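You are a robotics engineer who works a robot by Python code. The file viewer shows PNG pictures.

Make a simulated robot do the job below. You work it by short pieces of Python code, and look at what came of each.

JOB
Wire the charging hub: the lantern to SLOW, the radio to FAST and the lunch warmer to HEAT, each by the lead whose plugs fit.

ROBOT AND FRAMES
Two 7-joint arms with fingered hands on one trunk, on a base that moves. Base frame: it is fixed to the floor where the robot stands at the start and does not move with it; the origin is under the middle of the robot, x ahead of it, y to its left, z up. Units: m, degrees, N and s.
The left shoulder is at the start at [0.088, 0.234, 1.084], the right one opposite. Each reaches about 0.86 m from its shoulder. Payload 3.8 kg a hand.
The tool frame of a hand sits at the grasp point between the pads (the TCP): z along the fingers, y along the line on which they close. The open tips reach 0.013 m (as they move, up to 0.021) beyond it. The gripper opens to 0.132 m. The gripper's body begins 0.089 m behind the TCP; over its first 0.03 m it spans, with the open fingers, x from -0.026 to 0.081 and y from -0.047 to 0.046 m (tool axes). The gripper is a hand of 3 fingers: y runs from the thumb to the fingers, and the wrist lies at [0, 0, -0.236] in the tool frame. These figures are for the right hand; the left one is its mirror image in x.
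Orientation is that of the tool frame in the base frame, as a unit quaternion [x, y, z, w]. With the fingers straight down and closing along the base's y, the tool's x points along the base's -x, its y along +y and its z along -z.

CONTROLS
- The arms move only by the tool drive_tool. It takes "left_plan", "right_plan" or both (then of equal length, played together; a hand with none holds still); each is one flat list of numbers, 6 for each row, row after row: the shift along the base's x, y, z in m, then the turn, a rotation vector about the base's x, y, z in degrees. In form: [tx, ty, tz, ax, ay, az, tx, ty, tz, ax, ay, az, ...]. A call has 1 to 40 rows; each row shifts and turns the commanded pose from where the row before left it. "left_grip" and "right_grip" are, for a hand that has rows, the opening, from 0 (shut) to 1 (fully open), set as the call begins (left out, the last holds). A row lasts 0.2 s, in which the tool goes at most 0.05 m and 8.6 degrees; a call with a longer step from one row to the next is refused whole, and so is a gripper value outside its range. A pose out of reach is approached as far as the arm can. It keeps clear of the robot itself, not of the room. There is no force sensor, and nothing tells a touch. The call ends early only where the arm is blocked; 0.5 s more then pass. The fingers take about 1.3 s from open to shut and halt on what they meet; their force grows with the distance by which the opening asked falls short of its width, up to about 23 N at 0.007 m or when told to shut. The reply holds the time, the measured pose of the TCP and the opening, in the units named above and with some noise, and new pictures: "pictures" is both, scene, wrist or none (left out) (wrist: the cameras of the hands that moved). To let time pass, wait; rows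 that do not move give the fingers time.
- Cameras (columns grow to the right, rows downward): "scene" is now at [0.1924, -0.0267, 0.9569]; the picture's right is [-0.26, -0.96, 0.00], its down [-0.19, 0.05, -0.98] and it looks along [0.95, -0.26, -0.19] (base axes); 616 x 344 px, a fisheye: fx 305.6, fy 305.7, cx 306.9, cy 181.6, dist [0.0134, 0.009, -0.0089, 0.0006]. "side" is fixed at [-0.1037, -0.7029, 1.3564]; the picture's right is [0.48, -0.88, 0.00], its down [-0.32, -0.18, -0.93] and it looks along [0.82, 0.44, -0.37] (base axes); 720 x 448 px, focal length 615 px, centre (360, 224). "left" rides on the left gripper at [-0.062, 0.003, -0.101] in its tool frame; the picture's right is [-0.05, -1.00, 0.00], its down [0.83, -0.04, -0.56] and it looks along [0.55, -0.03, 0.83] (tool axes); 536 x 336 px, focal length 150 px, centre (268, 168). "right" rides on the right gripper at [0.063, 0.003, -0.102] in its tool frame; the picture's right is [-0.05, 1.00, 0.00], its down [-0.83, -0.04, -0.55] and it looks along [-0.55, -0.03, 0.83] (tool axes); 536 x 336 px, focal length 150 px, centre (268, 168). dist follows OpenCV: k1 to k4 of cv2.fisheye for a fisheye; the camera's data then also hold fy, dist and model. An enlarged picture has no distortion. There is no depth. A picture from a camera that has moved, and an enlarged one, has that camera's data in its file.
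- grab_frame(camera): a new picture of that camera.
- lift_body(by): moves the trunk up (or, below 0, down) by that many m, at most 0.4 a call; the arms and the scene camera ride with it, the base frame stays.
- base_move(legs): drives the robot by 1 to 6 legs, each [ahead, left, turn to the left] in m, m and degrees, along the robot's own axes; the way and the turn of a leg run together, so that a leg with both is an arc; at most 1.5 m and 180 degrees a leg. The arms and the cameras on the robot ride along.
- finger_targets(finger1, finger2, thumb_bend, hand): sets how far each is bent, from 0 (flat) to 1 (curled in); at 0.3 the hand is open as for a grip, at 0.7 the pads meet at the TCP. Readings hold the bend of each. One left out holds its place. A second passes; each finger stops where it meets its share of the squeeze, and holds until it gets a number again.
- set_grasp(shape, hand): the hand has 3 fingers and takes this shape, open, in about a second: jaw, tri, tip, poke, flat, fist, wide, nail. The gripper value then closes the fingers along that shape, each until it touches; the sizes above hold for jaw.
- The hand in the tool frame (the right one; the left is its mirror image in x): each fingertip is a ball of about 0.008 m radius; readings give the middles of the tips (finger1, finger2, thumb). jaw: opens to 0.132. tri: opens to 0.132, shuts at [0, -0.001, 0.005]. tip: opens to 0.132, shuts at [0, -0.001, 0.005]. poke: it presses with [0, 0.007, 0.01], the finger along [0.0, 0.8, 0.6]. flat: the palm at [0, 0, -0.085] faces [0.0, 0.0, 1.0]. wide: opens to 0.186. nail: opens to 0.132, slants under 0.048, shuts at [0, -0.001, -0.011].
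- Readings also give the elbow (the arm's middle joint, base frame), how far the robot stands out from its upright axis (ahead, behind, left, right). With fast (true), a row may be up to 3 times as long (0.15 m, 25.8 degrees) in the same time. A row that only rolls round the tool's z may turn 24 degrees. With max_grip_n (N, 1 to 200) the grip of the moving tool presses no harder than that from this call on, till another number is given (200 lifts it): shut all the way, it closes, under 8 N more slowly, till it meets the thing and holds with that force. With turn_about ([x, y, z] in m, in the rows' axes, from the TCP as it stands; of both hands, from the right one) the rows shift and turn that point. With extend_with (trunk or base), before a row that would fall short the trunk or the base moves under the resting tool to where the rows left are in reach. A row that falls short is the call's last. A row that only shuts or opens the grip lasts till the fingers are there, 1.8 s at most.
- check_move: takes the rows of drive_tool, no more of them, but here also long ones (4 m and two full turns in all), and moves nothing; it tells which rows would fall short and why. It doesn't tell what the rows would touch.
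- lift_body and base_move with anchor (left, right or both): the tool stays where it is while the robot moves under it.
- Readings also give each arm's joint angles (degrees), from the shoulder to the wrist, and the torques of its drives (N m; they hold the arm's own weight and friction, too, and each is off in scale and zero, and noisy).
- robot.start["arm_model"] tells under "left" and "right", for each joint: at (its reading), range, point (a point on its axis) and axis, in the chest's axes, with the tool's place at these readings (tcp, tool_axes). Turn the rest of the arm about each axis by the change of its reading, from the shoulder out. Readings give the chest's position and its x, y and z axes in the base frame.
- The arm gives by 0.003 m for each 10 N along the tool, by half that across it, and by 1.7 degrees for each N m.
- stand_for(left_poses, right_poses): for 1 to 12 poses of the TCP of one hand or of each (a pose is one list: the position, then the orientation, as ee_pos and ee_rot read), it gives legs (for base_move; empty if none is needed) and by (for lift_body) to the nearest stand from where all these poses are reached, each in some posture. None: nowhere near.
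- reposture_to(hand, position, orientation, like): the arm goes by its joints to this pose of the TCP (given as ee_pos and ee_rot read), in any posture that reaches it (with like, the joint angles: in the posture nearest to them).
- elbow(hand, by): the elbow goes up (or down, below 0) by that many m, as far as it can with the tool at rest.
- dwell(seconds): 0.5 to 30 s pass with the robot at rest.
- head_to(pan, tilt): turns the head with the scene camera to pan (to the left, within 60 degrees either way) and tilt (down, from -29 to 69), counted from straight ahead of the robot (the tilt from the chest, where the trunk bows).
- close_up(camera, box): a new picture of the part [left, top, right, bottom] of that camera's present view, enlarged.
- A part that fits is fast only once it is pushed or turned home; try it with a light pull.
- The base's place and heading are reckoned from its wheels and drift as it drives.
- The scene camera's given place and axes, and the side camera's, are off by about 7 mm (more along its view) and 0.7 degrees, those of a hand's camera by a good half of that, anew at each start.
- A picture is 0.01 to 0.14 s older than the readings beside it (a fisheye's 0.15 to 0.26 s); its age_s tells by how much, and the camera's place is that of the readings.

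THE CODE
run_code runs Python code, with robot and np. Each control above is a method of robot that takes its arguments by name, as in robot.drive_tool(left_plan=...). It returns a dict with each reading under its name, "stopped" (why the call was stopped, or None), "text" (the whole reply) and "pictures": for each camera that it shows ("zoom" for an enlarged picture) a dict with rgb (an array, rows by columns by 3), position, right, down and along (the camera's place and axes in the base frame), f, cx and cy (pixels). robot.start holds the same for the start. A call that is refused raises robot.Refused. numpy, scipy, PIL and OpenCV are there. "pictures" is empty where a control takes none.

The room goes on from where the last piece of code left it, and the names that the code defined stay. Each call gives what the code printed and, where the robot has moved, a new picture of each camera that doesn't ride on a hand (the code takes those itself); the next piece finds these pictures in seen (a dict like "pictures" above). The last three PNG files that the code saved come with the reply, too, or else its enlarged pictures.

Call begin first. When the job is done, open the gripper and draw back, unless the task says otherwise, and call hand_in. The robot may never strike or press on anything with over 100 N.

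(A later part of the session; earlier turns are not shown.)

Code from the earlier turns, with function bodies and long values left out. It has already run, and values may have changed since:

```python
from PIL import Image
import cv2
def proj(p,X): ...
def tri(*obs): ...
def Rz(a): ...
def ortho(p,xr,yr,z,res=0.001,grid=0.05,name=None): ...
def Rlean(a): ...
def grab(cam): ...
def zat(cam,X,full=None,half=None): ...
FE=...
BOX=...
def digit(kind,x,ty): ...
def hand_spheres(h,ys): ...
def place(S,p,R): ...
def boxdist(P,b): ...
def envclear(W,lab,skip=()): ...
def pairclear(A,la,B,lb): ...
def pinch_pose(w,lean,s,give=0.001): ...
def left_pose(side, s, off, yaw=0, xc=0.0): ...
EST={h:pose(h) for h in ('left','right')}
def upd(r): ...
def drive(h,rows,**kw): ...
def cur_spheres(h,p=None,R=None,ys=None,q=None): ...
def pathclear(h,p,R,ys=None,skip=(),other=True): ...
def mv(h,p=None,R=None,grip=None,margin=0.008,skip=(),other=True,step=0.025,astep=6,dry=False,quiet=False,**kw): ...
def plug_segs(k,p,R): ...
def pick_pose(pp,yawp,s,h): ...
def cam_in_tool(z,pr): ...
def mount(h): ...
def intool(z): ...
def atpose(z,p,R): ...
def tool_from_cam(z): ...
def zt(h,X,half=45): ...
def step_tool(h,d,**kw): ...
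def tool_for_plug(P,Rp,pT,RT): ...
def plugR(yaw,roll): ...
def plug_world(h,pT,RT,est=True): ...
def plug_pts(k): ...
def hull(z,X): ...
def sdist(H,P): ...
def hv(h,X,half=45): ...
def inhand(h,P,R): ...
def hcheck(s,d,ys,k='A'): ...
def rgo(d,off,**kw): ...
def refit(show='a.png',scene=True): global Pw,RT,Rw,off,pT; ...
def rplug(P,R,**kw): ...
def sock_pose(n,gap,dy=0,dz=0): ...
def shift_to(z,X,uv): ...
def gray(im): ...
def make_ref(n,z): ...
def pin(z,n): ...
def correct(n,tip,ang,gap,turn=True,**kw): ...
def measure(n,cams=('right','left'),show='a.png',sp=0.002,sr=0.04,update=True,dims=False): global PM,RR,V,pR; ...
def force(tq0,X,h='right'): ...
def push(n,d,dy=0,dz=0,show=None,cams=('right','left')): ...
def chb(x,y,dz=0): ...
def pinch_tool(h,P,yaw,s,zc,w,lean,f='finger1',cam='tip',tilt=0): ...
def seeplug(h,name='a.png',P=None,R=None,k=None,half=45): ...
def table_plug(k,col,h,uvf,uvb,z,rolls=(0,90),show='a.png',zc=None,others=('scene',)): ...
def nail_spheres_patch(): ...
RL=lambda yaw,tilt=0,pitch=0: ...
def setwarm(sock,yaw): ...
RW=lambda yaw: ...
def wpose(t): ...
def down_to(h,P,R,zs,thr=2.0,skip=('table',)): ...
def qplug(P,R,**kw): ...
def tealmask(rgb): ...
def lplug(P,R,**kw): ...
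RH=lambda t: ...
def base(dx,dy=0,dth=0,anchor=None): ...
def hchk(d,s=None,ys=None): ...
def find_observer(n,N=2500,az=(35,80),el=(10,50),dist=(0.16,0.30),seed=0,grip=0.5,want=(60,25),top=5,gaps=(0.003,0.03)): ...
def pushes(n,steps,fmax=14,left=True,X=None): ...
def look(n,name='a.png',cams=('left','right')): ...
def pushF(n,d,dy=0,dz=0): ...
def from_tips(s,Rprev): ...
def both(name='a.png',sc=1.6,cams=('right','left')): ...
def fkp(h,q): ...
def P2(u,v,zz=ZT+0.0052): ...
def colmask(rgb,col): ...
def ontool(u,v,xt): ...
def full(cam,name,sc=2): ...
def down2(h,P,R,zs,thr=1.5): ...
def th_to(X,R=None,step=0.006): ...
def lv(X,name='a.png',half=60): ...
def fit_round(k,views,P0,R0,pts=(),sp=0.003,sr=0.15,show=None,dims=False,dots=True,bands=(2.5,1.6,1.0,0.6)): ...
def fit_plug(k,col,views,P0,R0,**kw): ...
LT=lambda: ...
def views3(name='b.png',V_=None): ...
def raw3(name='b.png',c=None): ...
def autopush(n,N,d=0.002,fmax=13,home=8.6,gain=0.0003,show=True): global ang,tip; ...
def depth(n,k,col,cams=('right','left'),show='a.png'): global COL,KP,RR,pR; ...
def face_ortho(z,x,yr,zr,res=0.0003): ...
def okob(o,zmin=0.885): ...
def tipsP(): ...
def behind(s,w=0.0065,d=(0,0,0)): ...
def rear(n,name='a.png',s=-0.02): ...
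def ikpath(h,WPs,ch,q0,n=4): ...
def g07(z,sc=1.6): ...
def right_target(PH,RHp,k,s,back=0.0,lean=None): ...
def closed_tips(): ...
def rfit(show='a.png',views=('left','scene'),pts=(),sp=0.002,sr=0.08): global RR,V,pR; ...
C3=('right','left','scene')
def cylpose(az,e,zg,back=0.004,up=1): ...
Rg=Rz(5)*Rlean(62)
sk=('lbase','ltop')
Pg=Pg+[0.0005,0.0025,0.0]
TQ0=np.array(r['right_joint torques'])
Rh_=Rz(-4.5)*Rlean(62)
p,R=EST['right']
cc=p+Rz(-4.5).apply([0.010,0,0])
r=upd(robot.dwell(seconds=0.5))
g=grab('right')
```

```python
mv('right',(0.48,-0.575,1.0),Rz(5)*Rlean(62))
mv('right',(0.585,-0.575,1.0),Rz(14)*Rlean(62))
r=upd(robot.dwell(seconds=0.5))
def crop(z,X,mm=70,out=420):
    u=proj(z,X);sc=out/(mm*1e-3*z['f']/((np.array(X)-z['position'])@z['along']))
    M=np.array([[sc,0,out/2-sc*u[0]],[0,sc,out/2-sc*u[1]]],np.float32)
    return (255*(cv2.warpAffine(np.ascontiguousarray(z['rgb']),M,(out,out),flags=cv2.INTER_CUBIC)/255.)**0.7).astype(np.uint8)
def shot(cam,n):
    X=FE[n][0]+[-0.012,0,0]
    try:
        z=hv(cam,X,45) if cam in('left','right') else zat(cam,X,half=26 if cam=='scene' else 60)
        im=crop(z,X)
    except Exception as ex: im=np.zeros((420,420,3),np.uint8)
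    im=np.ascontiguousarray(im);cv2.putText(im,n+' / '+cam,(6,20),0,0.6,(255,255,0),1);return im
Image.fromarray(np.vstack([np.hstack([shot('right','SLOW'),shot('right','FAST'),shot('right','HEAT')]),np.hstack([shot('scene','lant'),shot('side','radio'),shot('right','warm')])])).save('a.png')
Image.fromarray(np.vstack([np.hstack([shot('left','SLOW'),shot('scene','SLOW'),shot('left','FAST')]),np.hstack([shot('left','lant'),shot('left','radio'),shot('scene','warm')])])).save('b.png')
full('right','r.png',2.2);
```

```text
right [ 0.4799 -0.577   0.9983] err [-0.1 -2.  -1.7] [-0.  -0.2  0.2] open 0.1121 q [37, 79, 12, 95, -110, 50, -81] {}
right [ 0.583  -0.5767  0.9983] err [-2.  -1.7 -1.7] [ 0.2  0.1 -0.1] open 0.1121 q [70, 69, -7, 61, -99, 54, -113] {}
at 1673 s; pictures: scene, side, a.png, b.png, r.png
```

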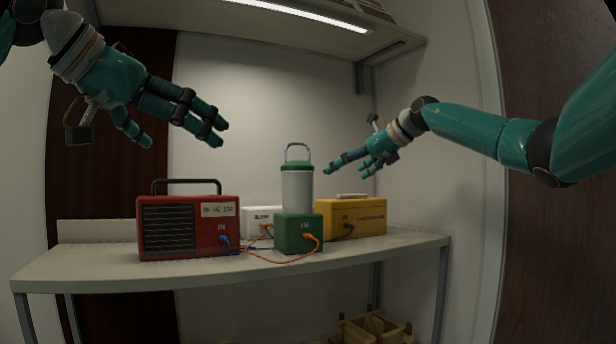

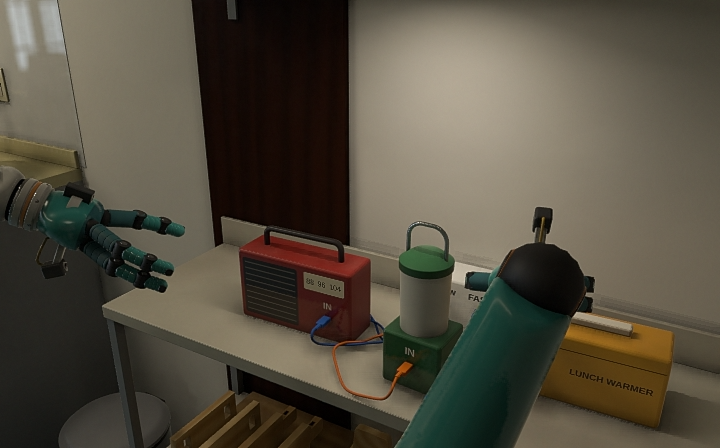

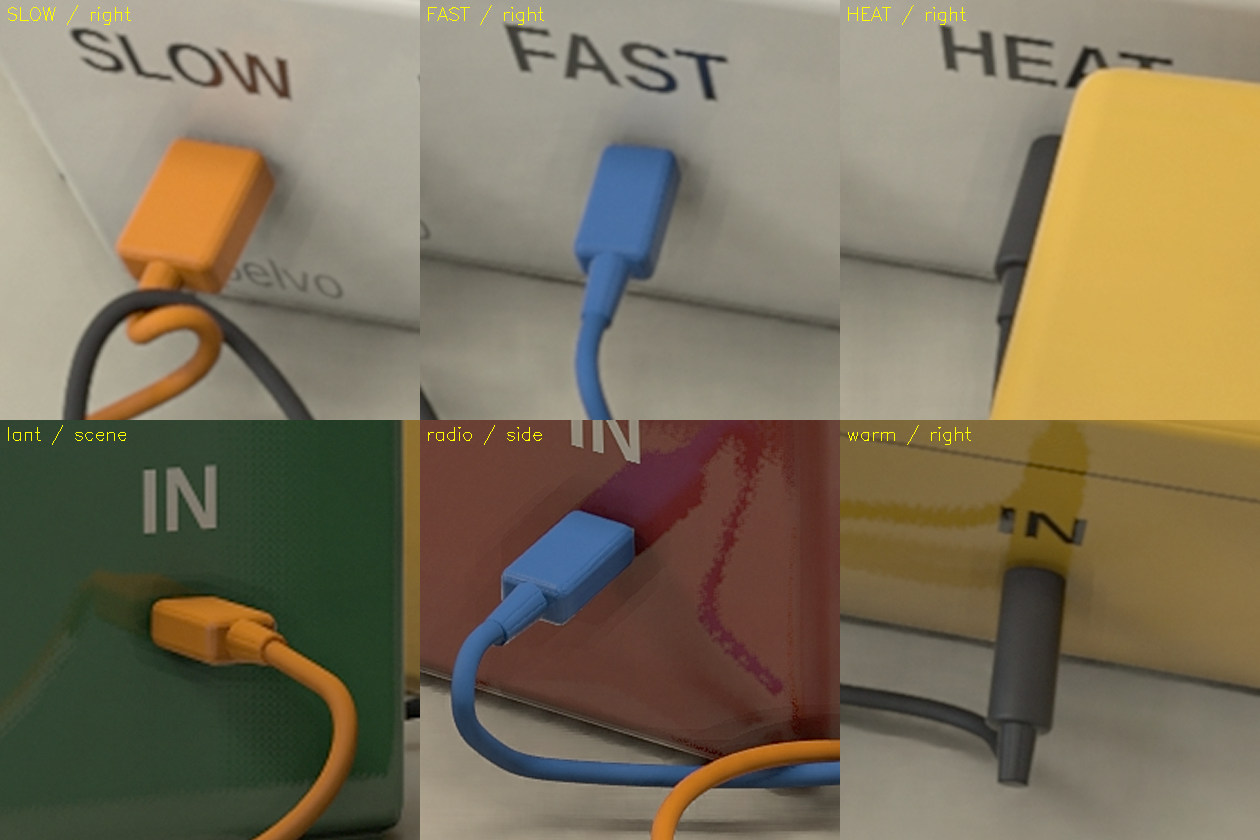

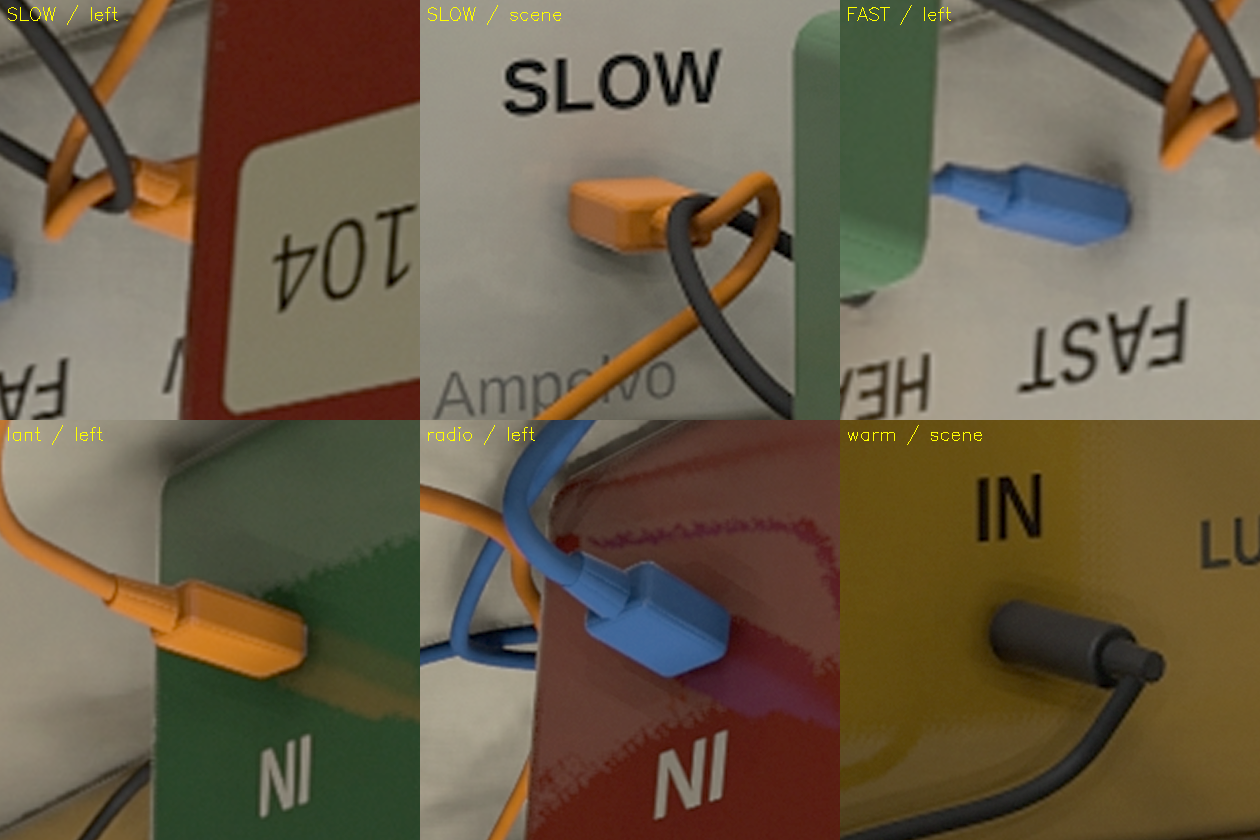

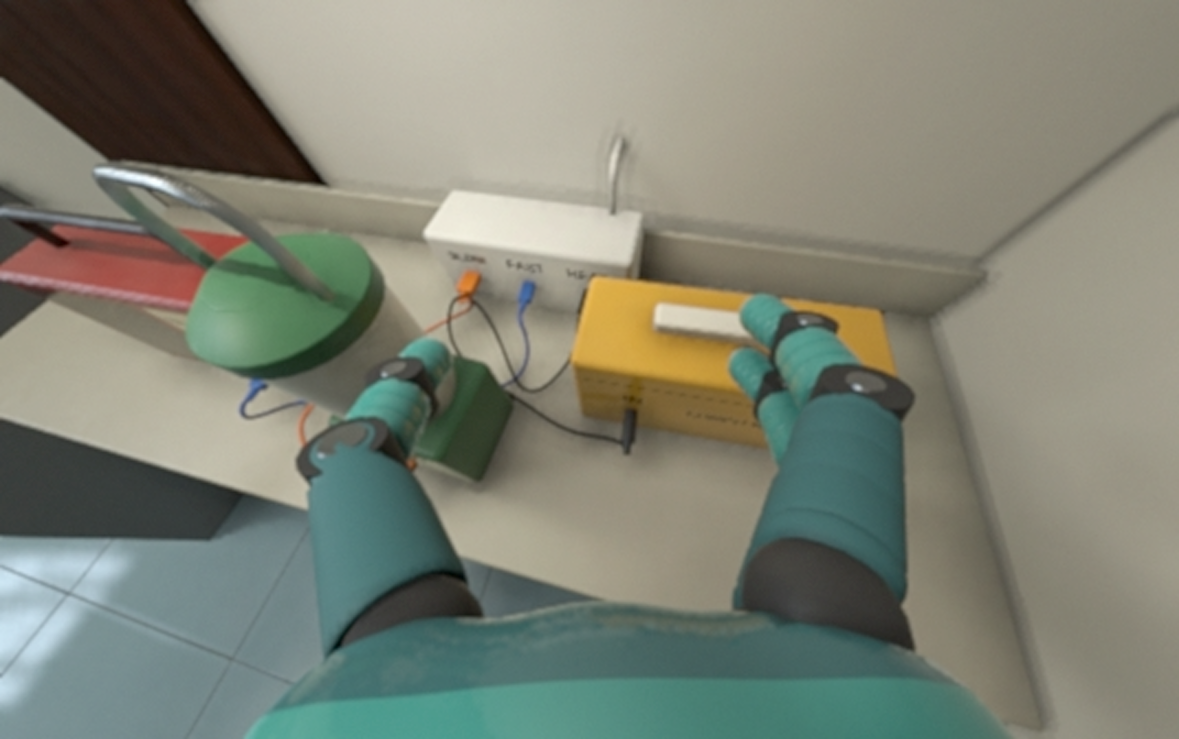

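```python
mv('right',(0.48,-0.575,1.0),Rz(5)*Rlean(62))
mv('right',(0.46,-0.52,0.98),Rz(0)*Rlean(64))
r=upd(robot.dwell(seconds=0.5))
im1=np.hstack([shot('right','HEAT'),shot('right','FAST'),shot('right','lant')])
mv('right',(0.33,-0.52,1.02),Rz(0)*Rlean(64),grip=1.0)
p,R=EST['left'];mv('left',p+[-0.08,0.08,0.02],R,grip=1.0)
r=upd(robot.dwell(seconds=2));print(r['left_opening'],r['right_opening'],r['left_ee_pos'],r['right_ee_pos'])
Image.fromarray(im1).save('a.png')
s0=robot.start['pictures']['side']['rgb'];s1=grab('side')['rgb']
cr_=lambda a:cv2.resize(np.ascontiguousarray(a[190:448,200:720]),None,fx=2,fy=2,interpolation=cv2.INTER_CUBIC)
Image.fromarray(np.vstack([cr_(s0),cr_(s1)])).save('b.png')
Image.fromarray(cv2.resize((0.5*s0+0.5*s1).astype(np.uint8),None,fx=1.8,fy=1.8)).save('c.png')
```

```text
right [ 0.4813 -0.5751  1.0011] err [ 1.3 -0.1  1.1] [-0.  -0.1 -0.1] open 0.1121 q [37, 81, 10, 95, -110, 49, -80] {}
right [ 0.4606 -0.5203  0.9789] err [ 0.6 -0.3 -1.1] [-0.4 -0.  -0.2] open 0.1121 q [34, 75, 10, 111, -132, 54, -57] {}
right [ 0.3305 -0.5203  1.0191] err [ 0.5 -0.3 -0.9] [-0.4  0.1 -0.1] open 0.1319 q [7, 70, 45, 132, -122, 65, -59] {}
left [ 0.3227 -0.0843  1.053 ] err [0.6 1.  1.2] [0. 0. 0.] open 0.1317 q [78, 49, -21, 133, -121, 73, 120] {}
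0.1317 0.1319 [0.3227, -0.0844, 1.0531] [0.3303, -0.5199, 1.0196]
at 1682 s; pictures: scene, side, a.png, b.png, c.png
```

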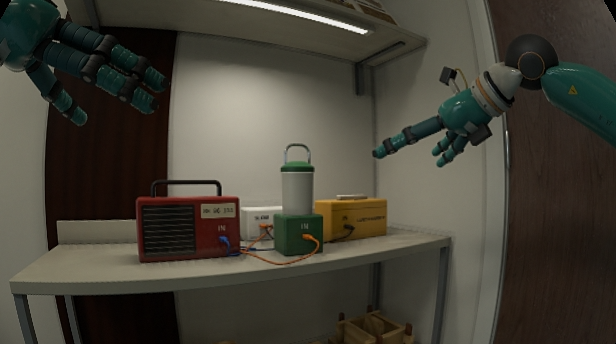

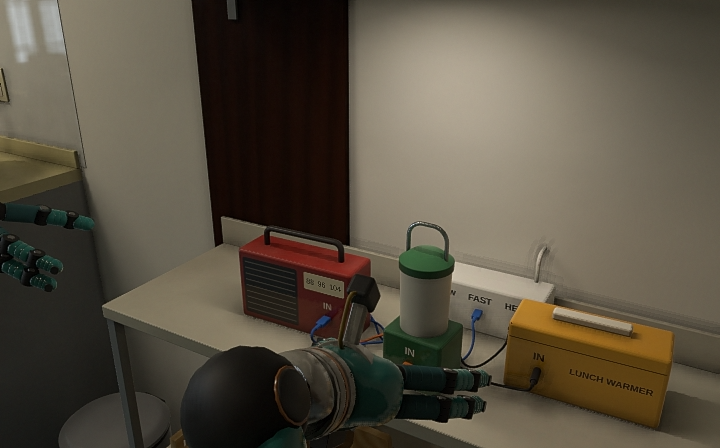

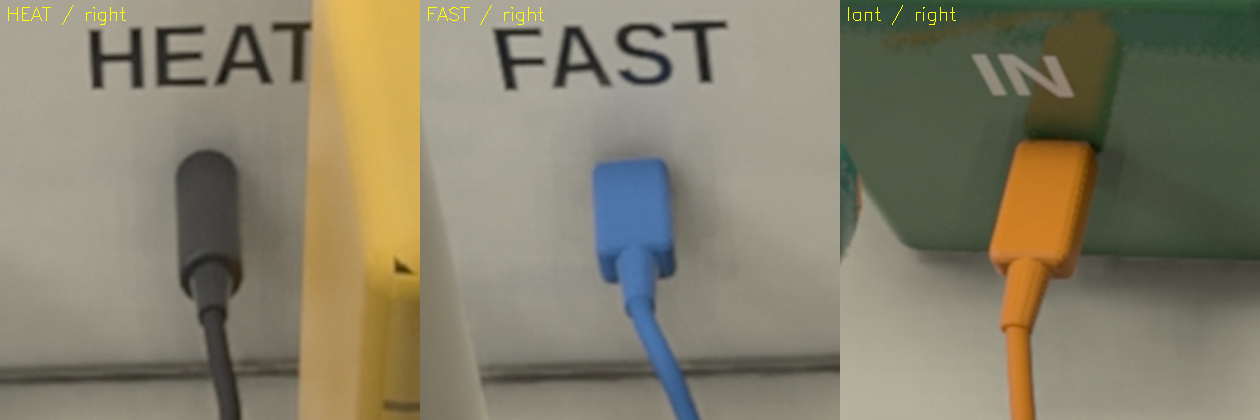

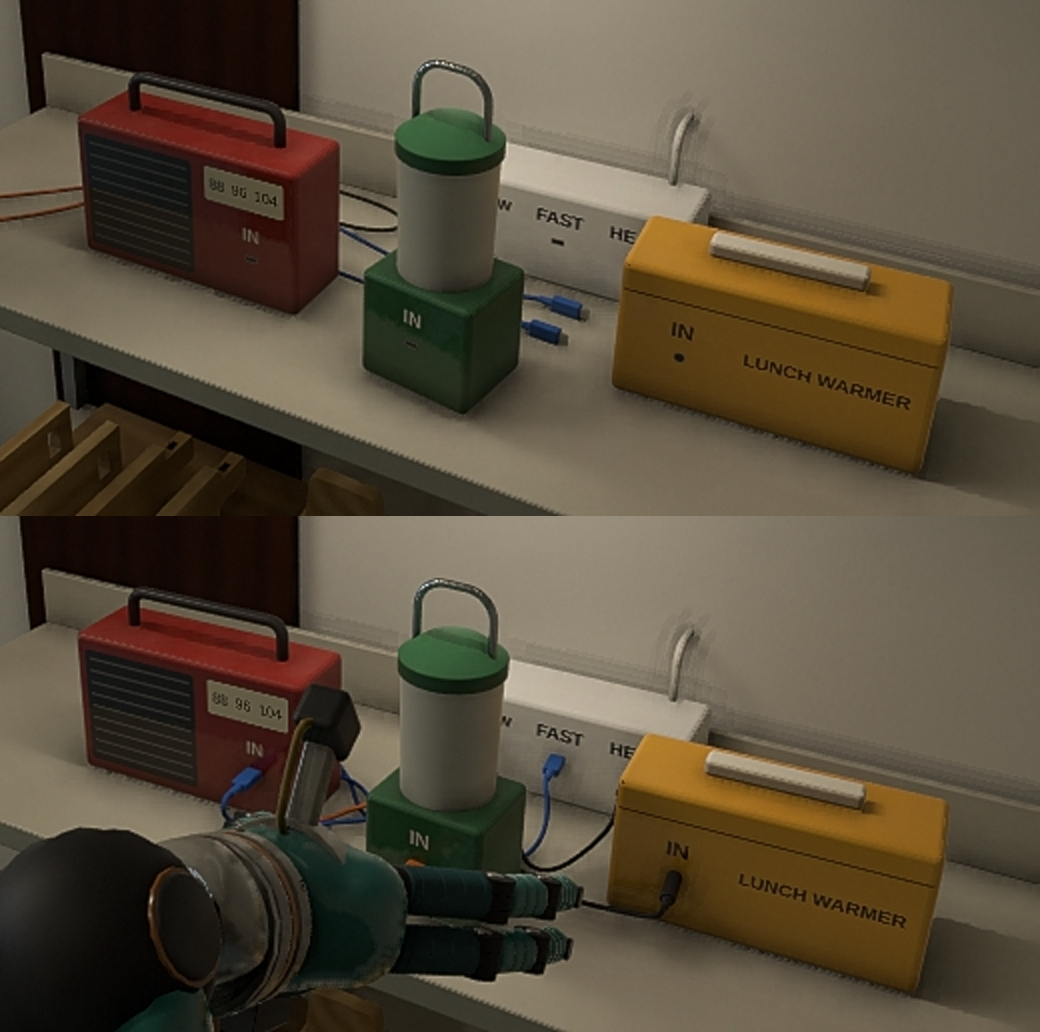

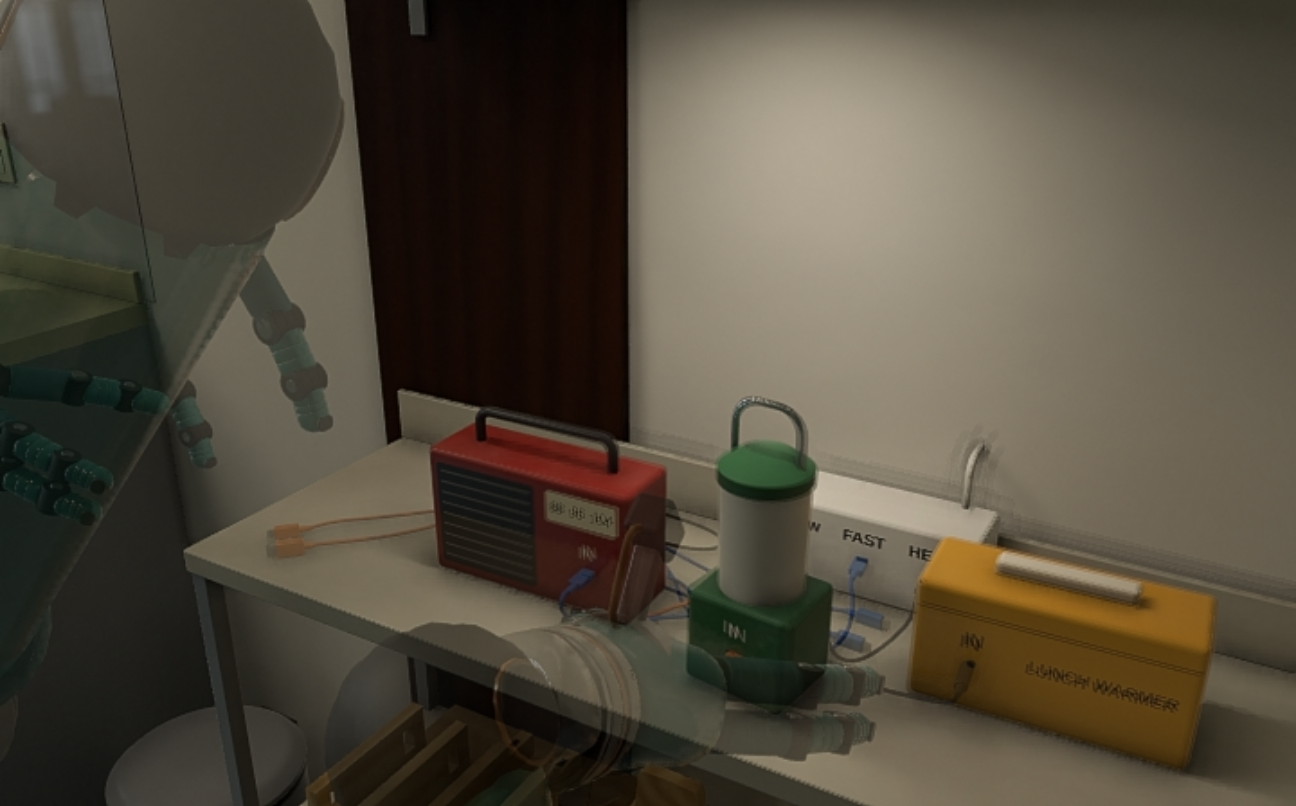

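```python
obs=[]
Xl=FE['lant'][0]+[0,0,0.02]
for cam in ('right','left','scene'):
    z=hv(cam,Xl,45) if cam!='scene' else zat('scene',Xl,half=26)
    z2,e,s=pin(z,'lant');obs.append((z,*proj(z2,Xl)));print(cam,round(s,2),(e*1000).round(1))
X,res=tri(*obs);print(X,res);FE['lant'][0]=np.r_[X[:2],0.8616]
depth('lant','C','orange',cams=C3,show='a.png');
```

```text
right 0.92 [-0.6  0.2 -0.6]
left 0.94 [-2.4 -1.7  0.2]
scene 0.96 [0.5 0.8 0.1]
[ 0.5503 -0.4378  0.881 ] [0.0007 0.0013 0.0016]
   right pin 0.92 [ 0.6 -0.6  0.5]   left pin 0.94 [-0.9 -0.8  0.6]   scene pin 0.95 [0.9 1.4 0.5]
tip (in, left, up) mm [5.83 0.02 0.33] roll,pitch,yaw [-2.4  0.8 -0.2] | in hand [-45.9 -83.4 266.1] turned [-2.4  0.8 -0.2] | tq [3.34, 10.73, 5.1, 0.81, -0.34, -0.69, 0.06]
at 1682 s; pictures: a.png
```

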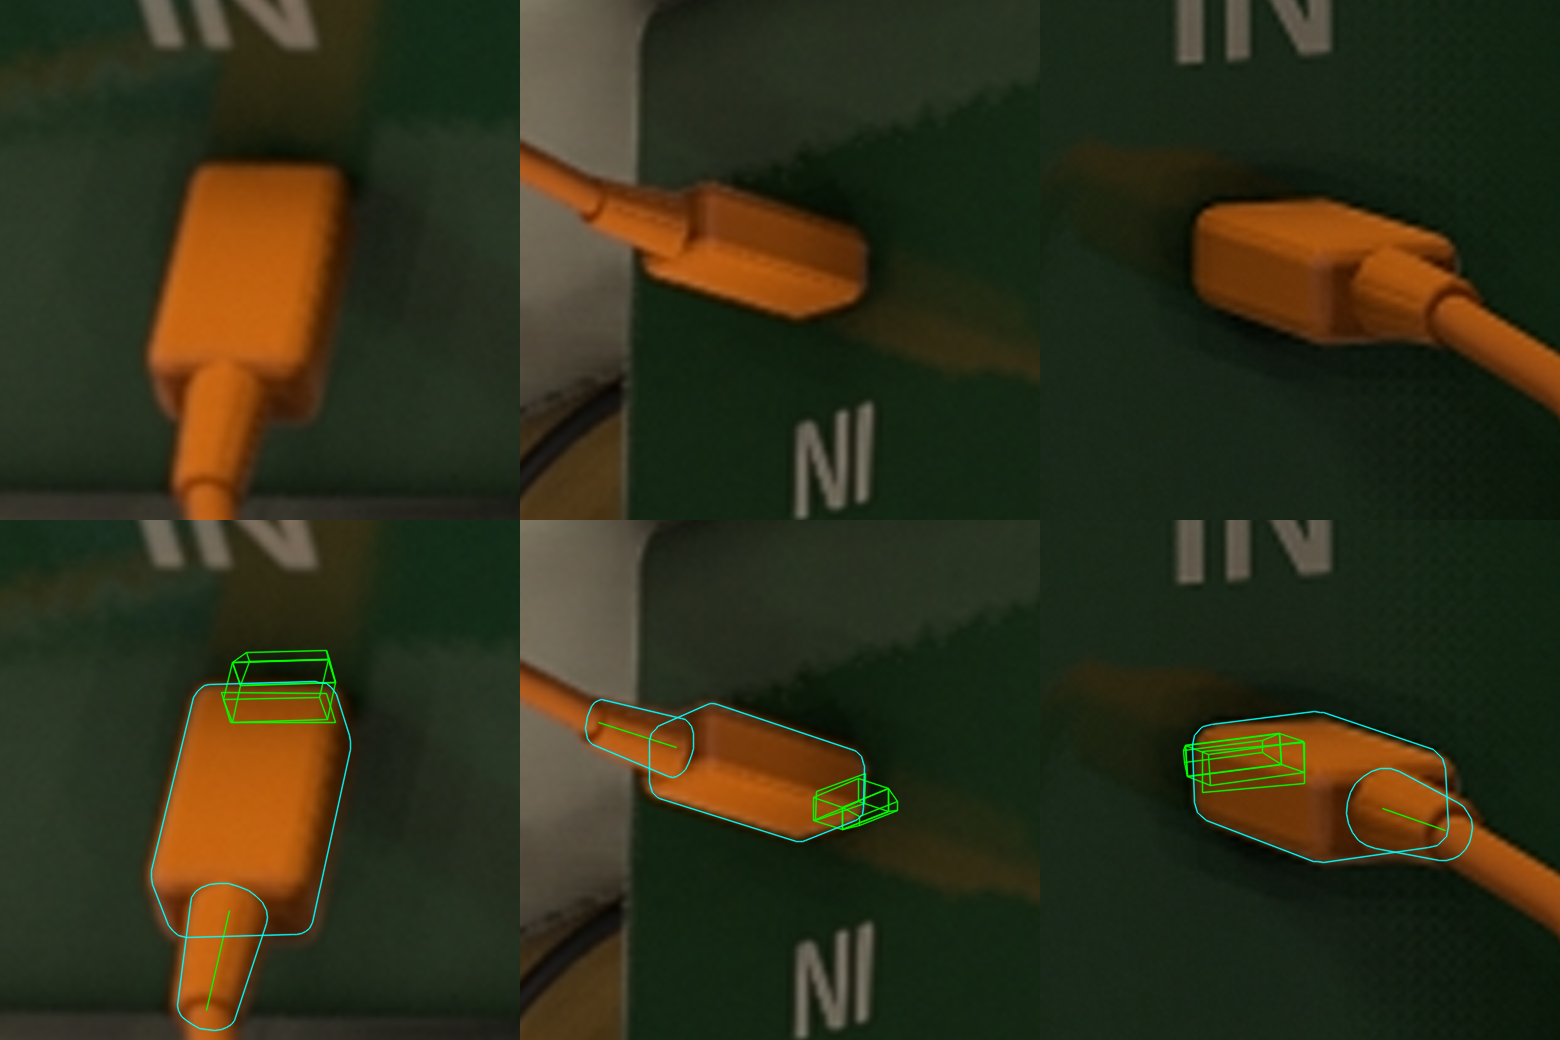

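```python
mv('right',(0.44,-0.47,0.96),Rz(10)*Rlean(55),grip=0.8)
mv('right',(0.505,-0.475,0.915),Rz(32)*Rlean(50),grip=0.6)
r=upd(robot.dwell(seconds=0.5))
depth('lant','C','orange',cams=C3,show='a.png');
z=hv('right',FE['lant'][0]+[-0.005,0,0],45);Image.fromarray(crop(z,FE['lant'][0]+[-0.006,0,0],45,800)).save('b.png')
u=z['position']-FE['lant'][0];print(u,np.linalg.norm(u))
```

```text
right [ 0.4402 -0.4698  0.9599] err [ 0.2  0.2 -0.1] [ 0.1 -0.   0.3] open 0.104 q [35, 83, 4, 112, -116, 53, -64] {}
right [ 0.5047 -0.4734  0.9149] err [-0.3  1.6 -0.1] [ 0.  -0.1  0.2] open 0.0774 q [57, 73, -11, 81, -89, 59, -115] {'lbase': (24, 'f1', 1.0)}
   right pin 0.94 [ 0.9 -0.1  0.4]   left pin 0.94 [-0.9 -0.9  0.7]   scene pin 0.95 [0.9 1.4 0.5]
tip (in, left, up) mm [ 5.86 -0.19  0.26] roll,pitch,yaw [-2.6  0.8 -0.2] | in hand [-4.6 -7.8 77.8] turned [-2.6  0.8 -0.2] | tq [11.75, 12.83, 6.05, 2.48, 0.25, -0.65, 0.1]
[-0.0792 -0.0586  0.1732] 0.19926878751426363
at 1686 s; pictures: scene, side, a.png, b.png
```

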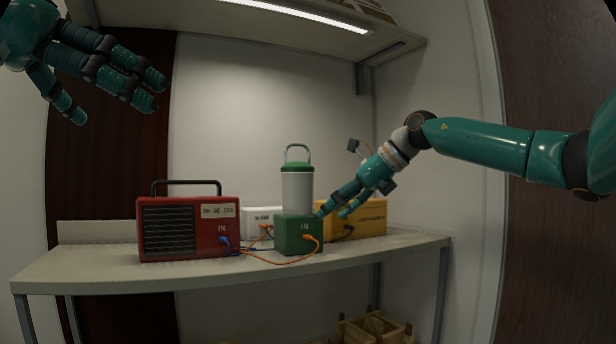

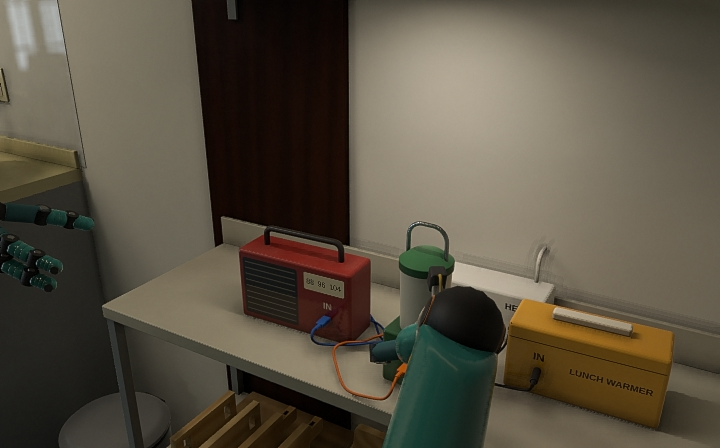

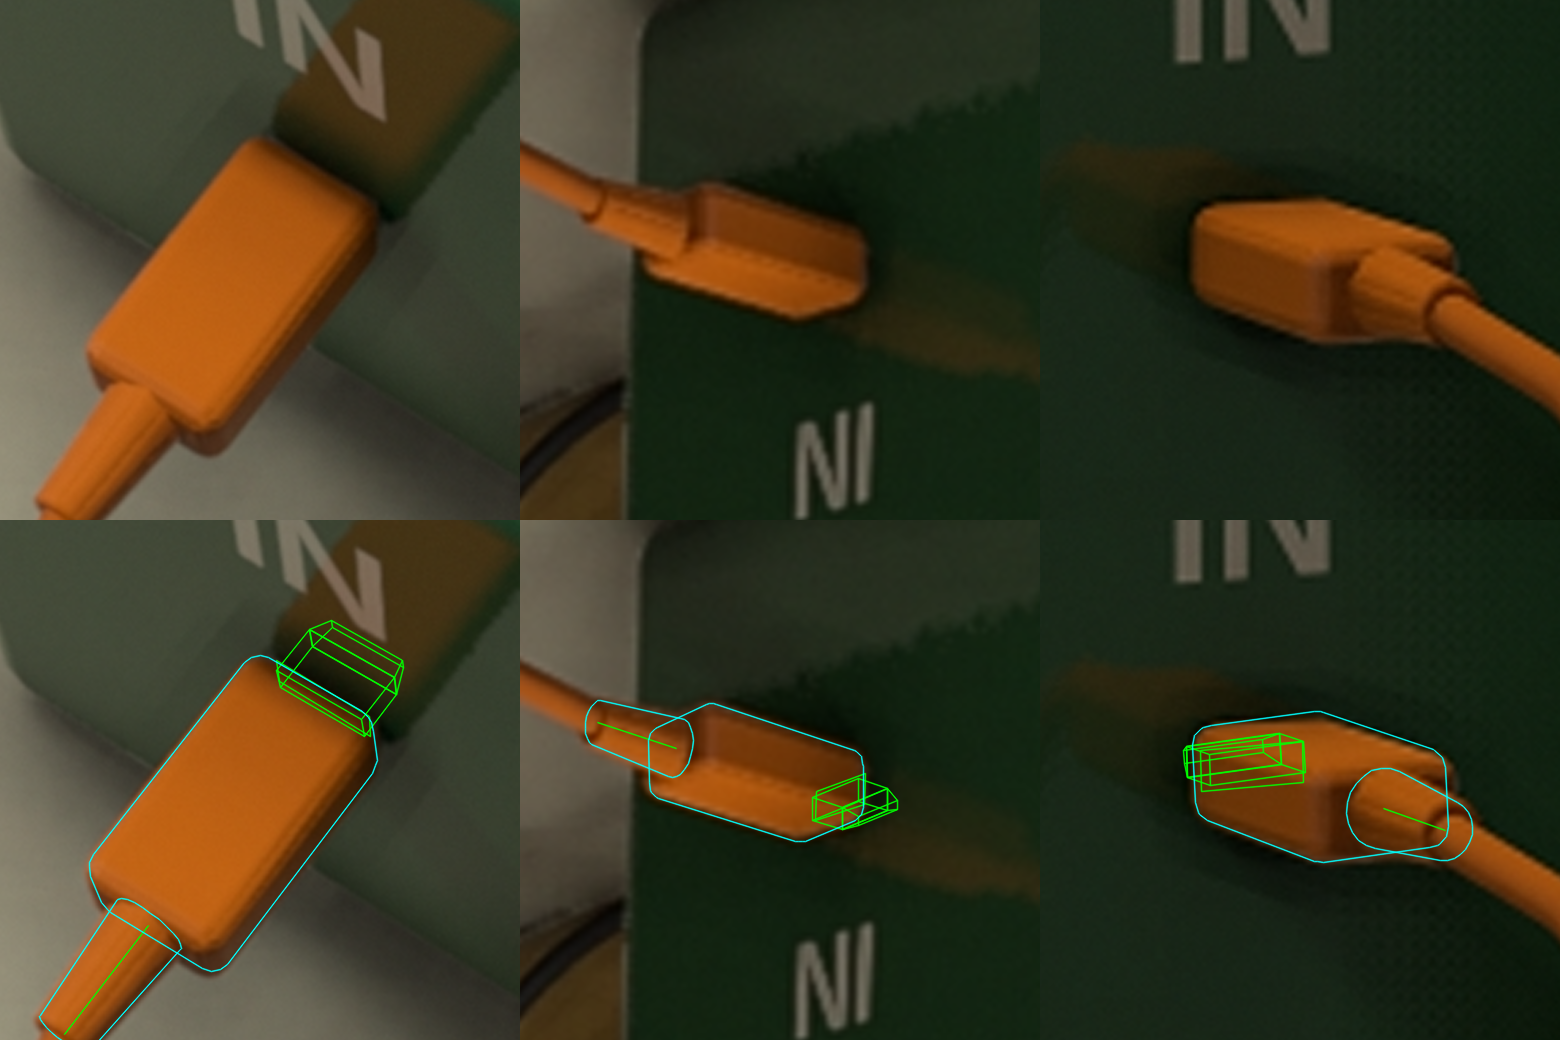

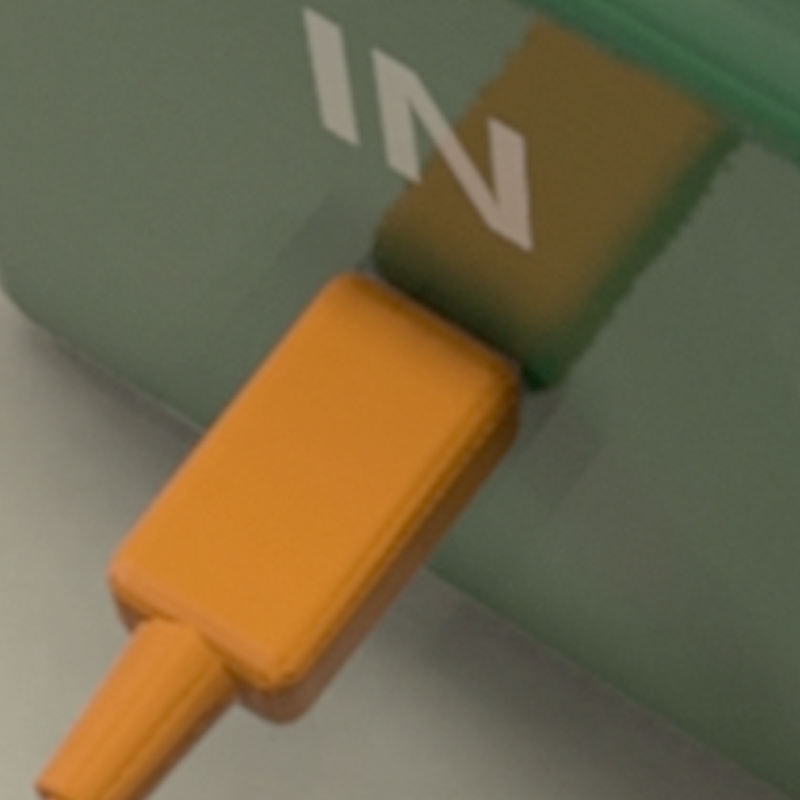

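```python
mv('right',(0.44,-0.49,0.97),Rz(10)*Rlean(55),grip=0.8)
mv('right',(0.31,-0.60,1.03),Rz(0)*Rlean(64),grip=1.0)
r=upd(robot.dwell(seconds=3));print(r['left_opening'],r['right_opening'],r['left_ee_pos'],r['right_ee_pos'])
Image.fromarray(g07(zat('scene',(0.62,-0.42,0.88),half=135),1.7)).save('a.png')
full('right','r.png',2);
```

```text
right [ 0.4405 -0.4897  0.9694] err [ 0.5  0.3 -0.6] [ 0.2 -0.2 -0.1] open 0.1055 q [32, 89, 5, 109, -110, 48, -65] {'lbase': (23, 'f1', 0.0)}
right [ 0.3087 -0.6009  1.0298] err [-1.3 -0.9 -0.2] [0.2 0.2 0.3] open 0.132 q [-2, 67, 59, 122, -107, 61, -77] {}
0.1317 0.132 [0.3227, -0.0844, 1.0531] [0.3085, -0.6009, 1.0298]
at 1692 s; pictures: scene, side, a.png, r.png
```

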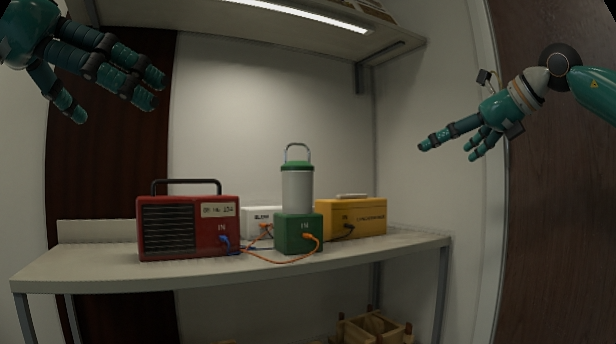

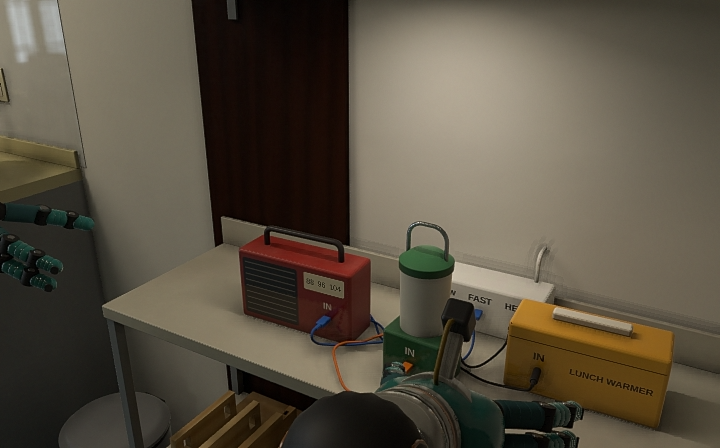

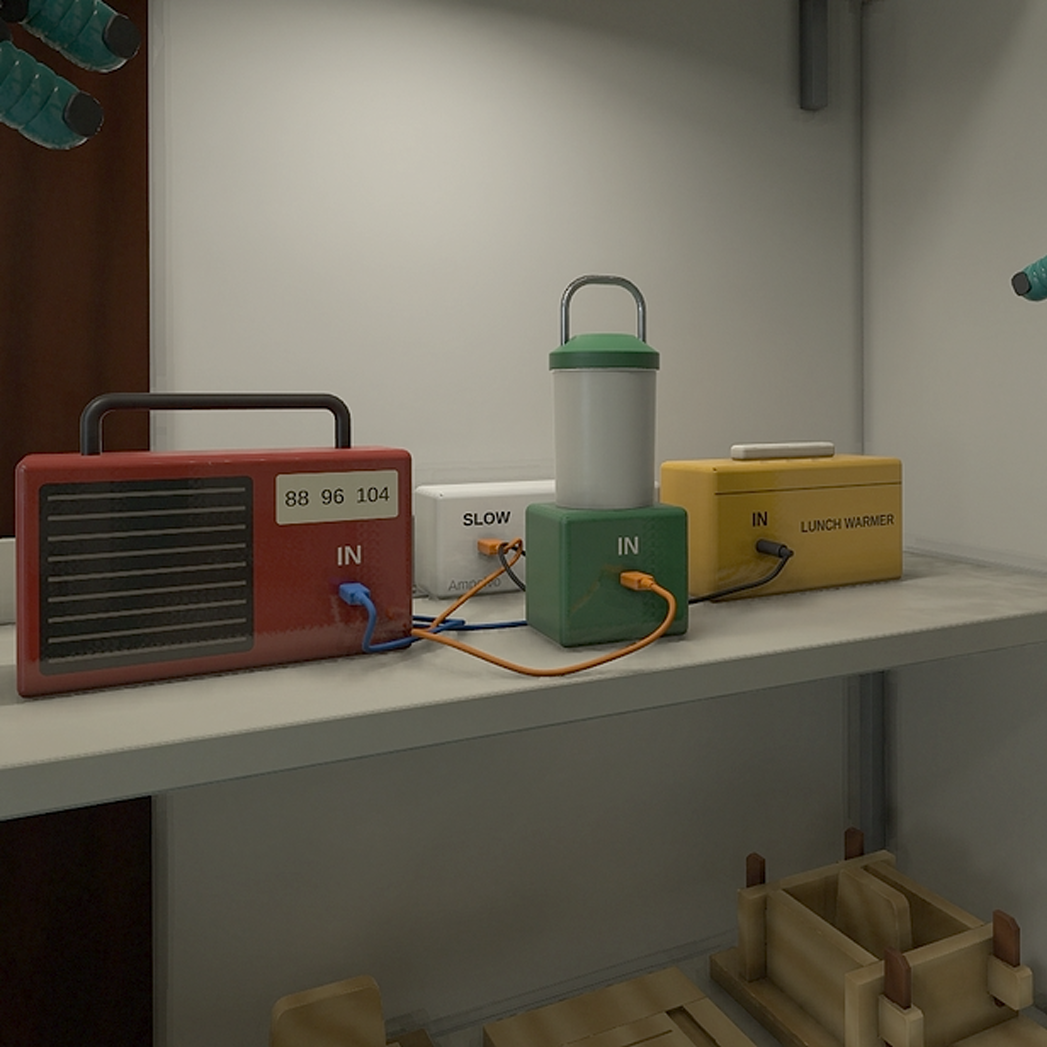

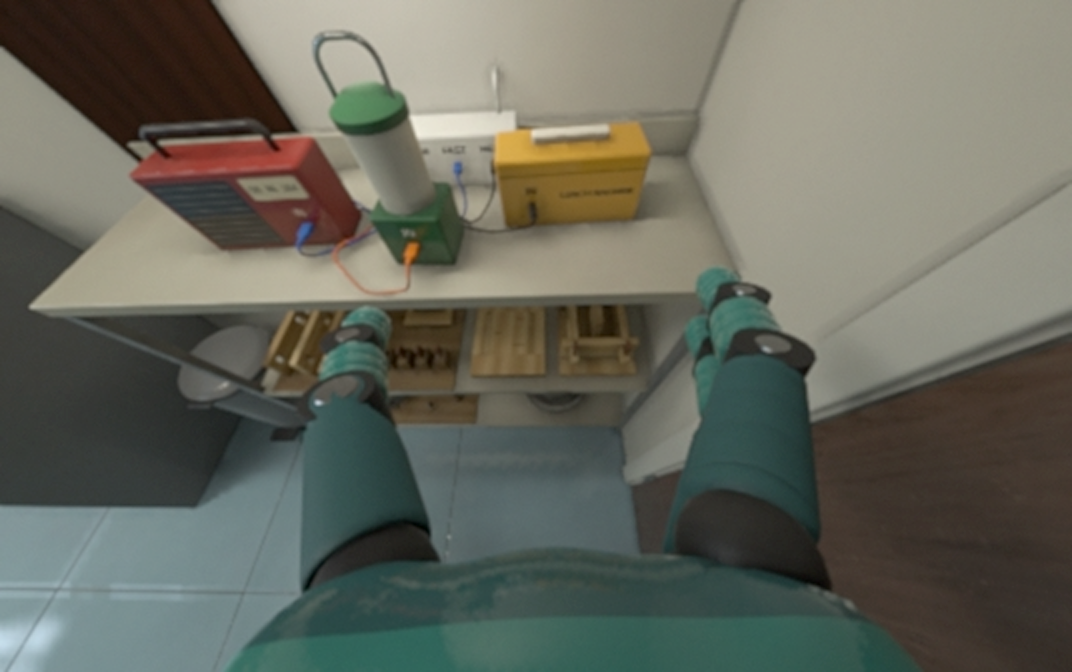

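Request:
hand_in()

```text
Handed in.
```

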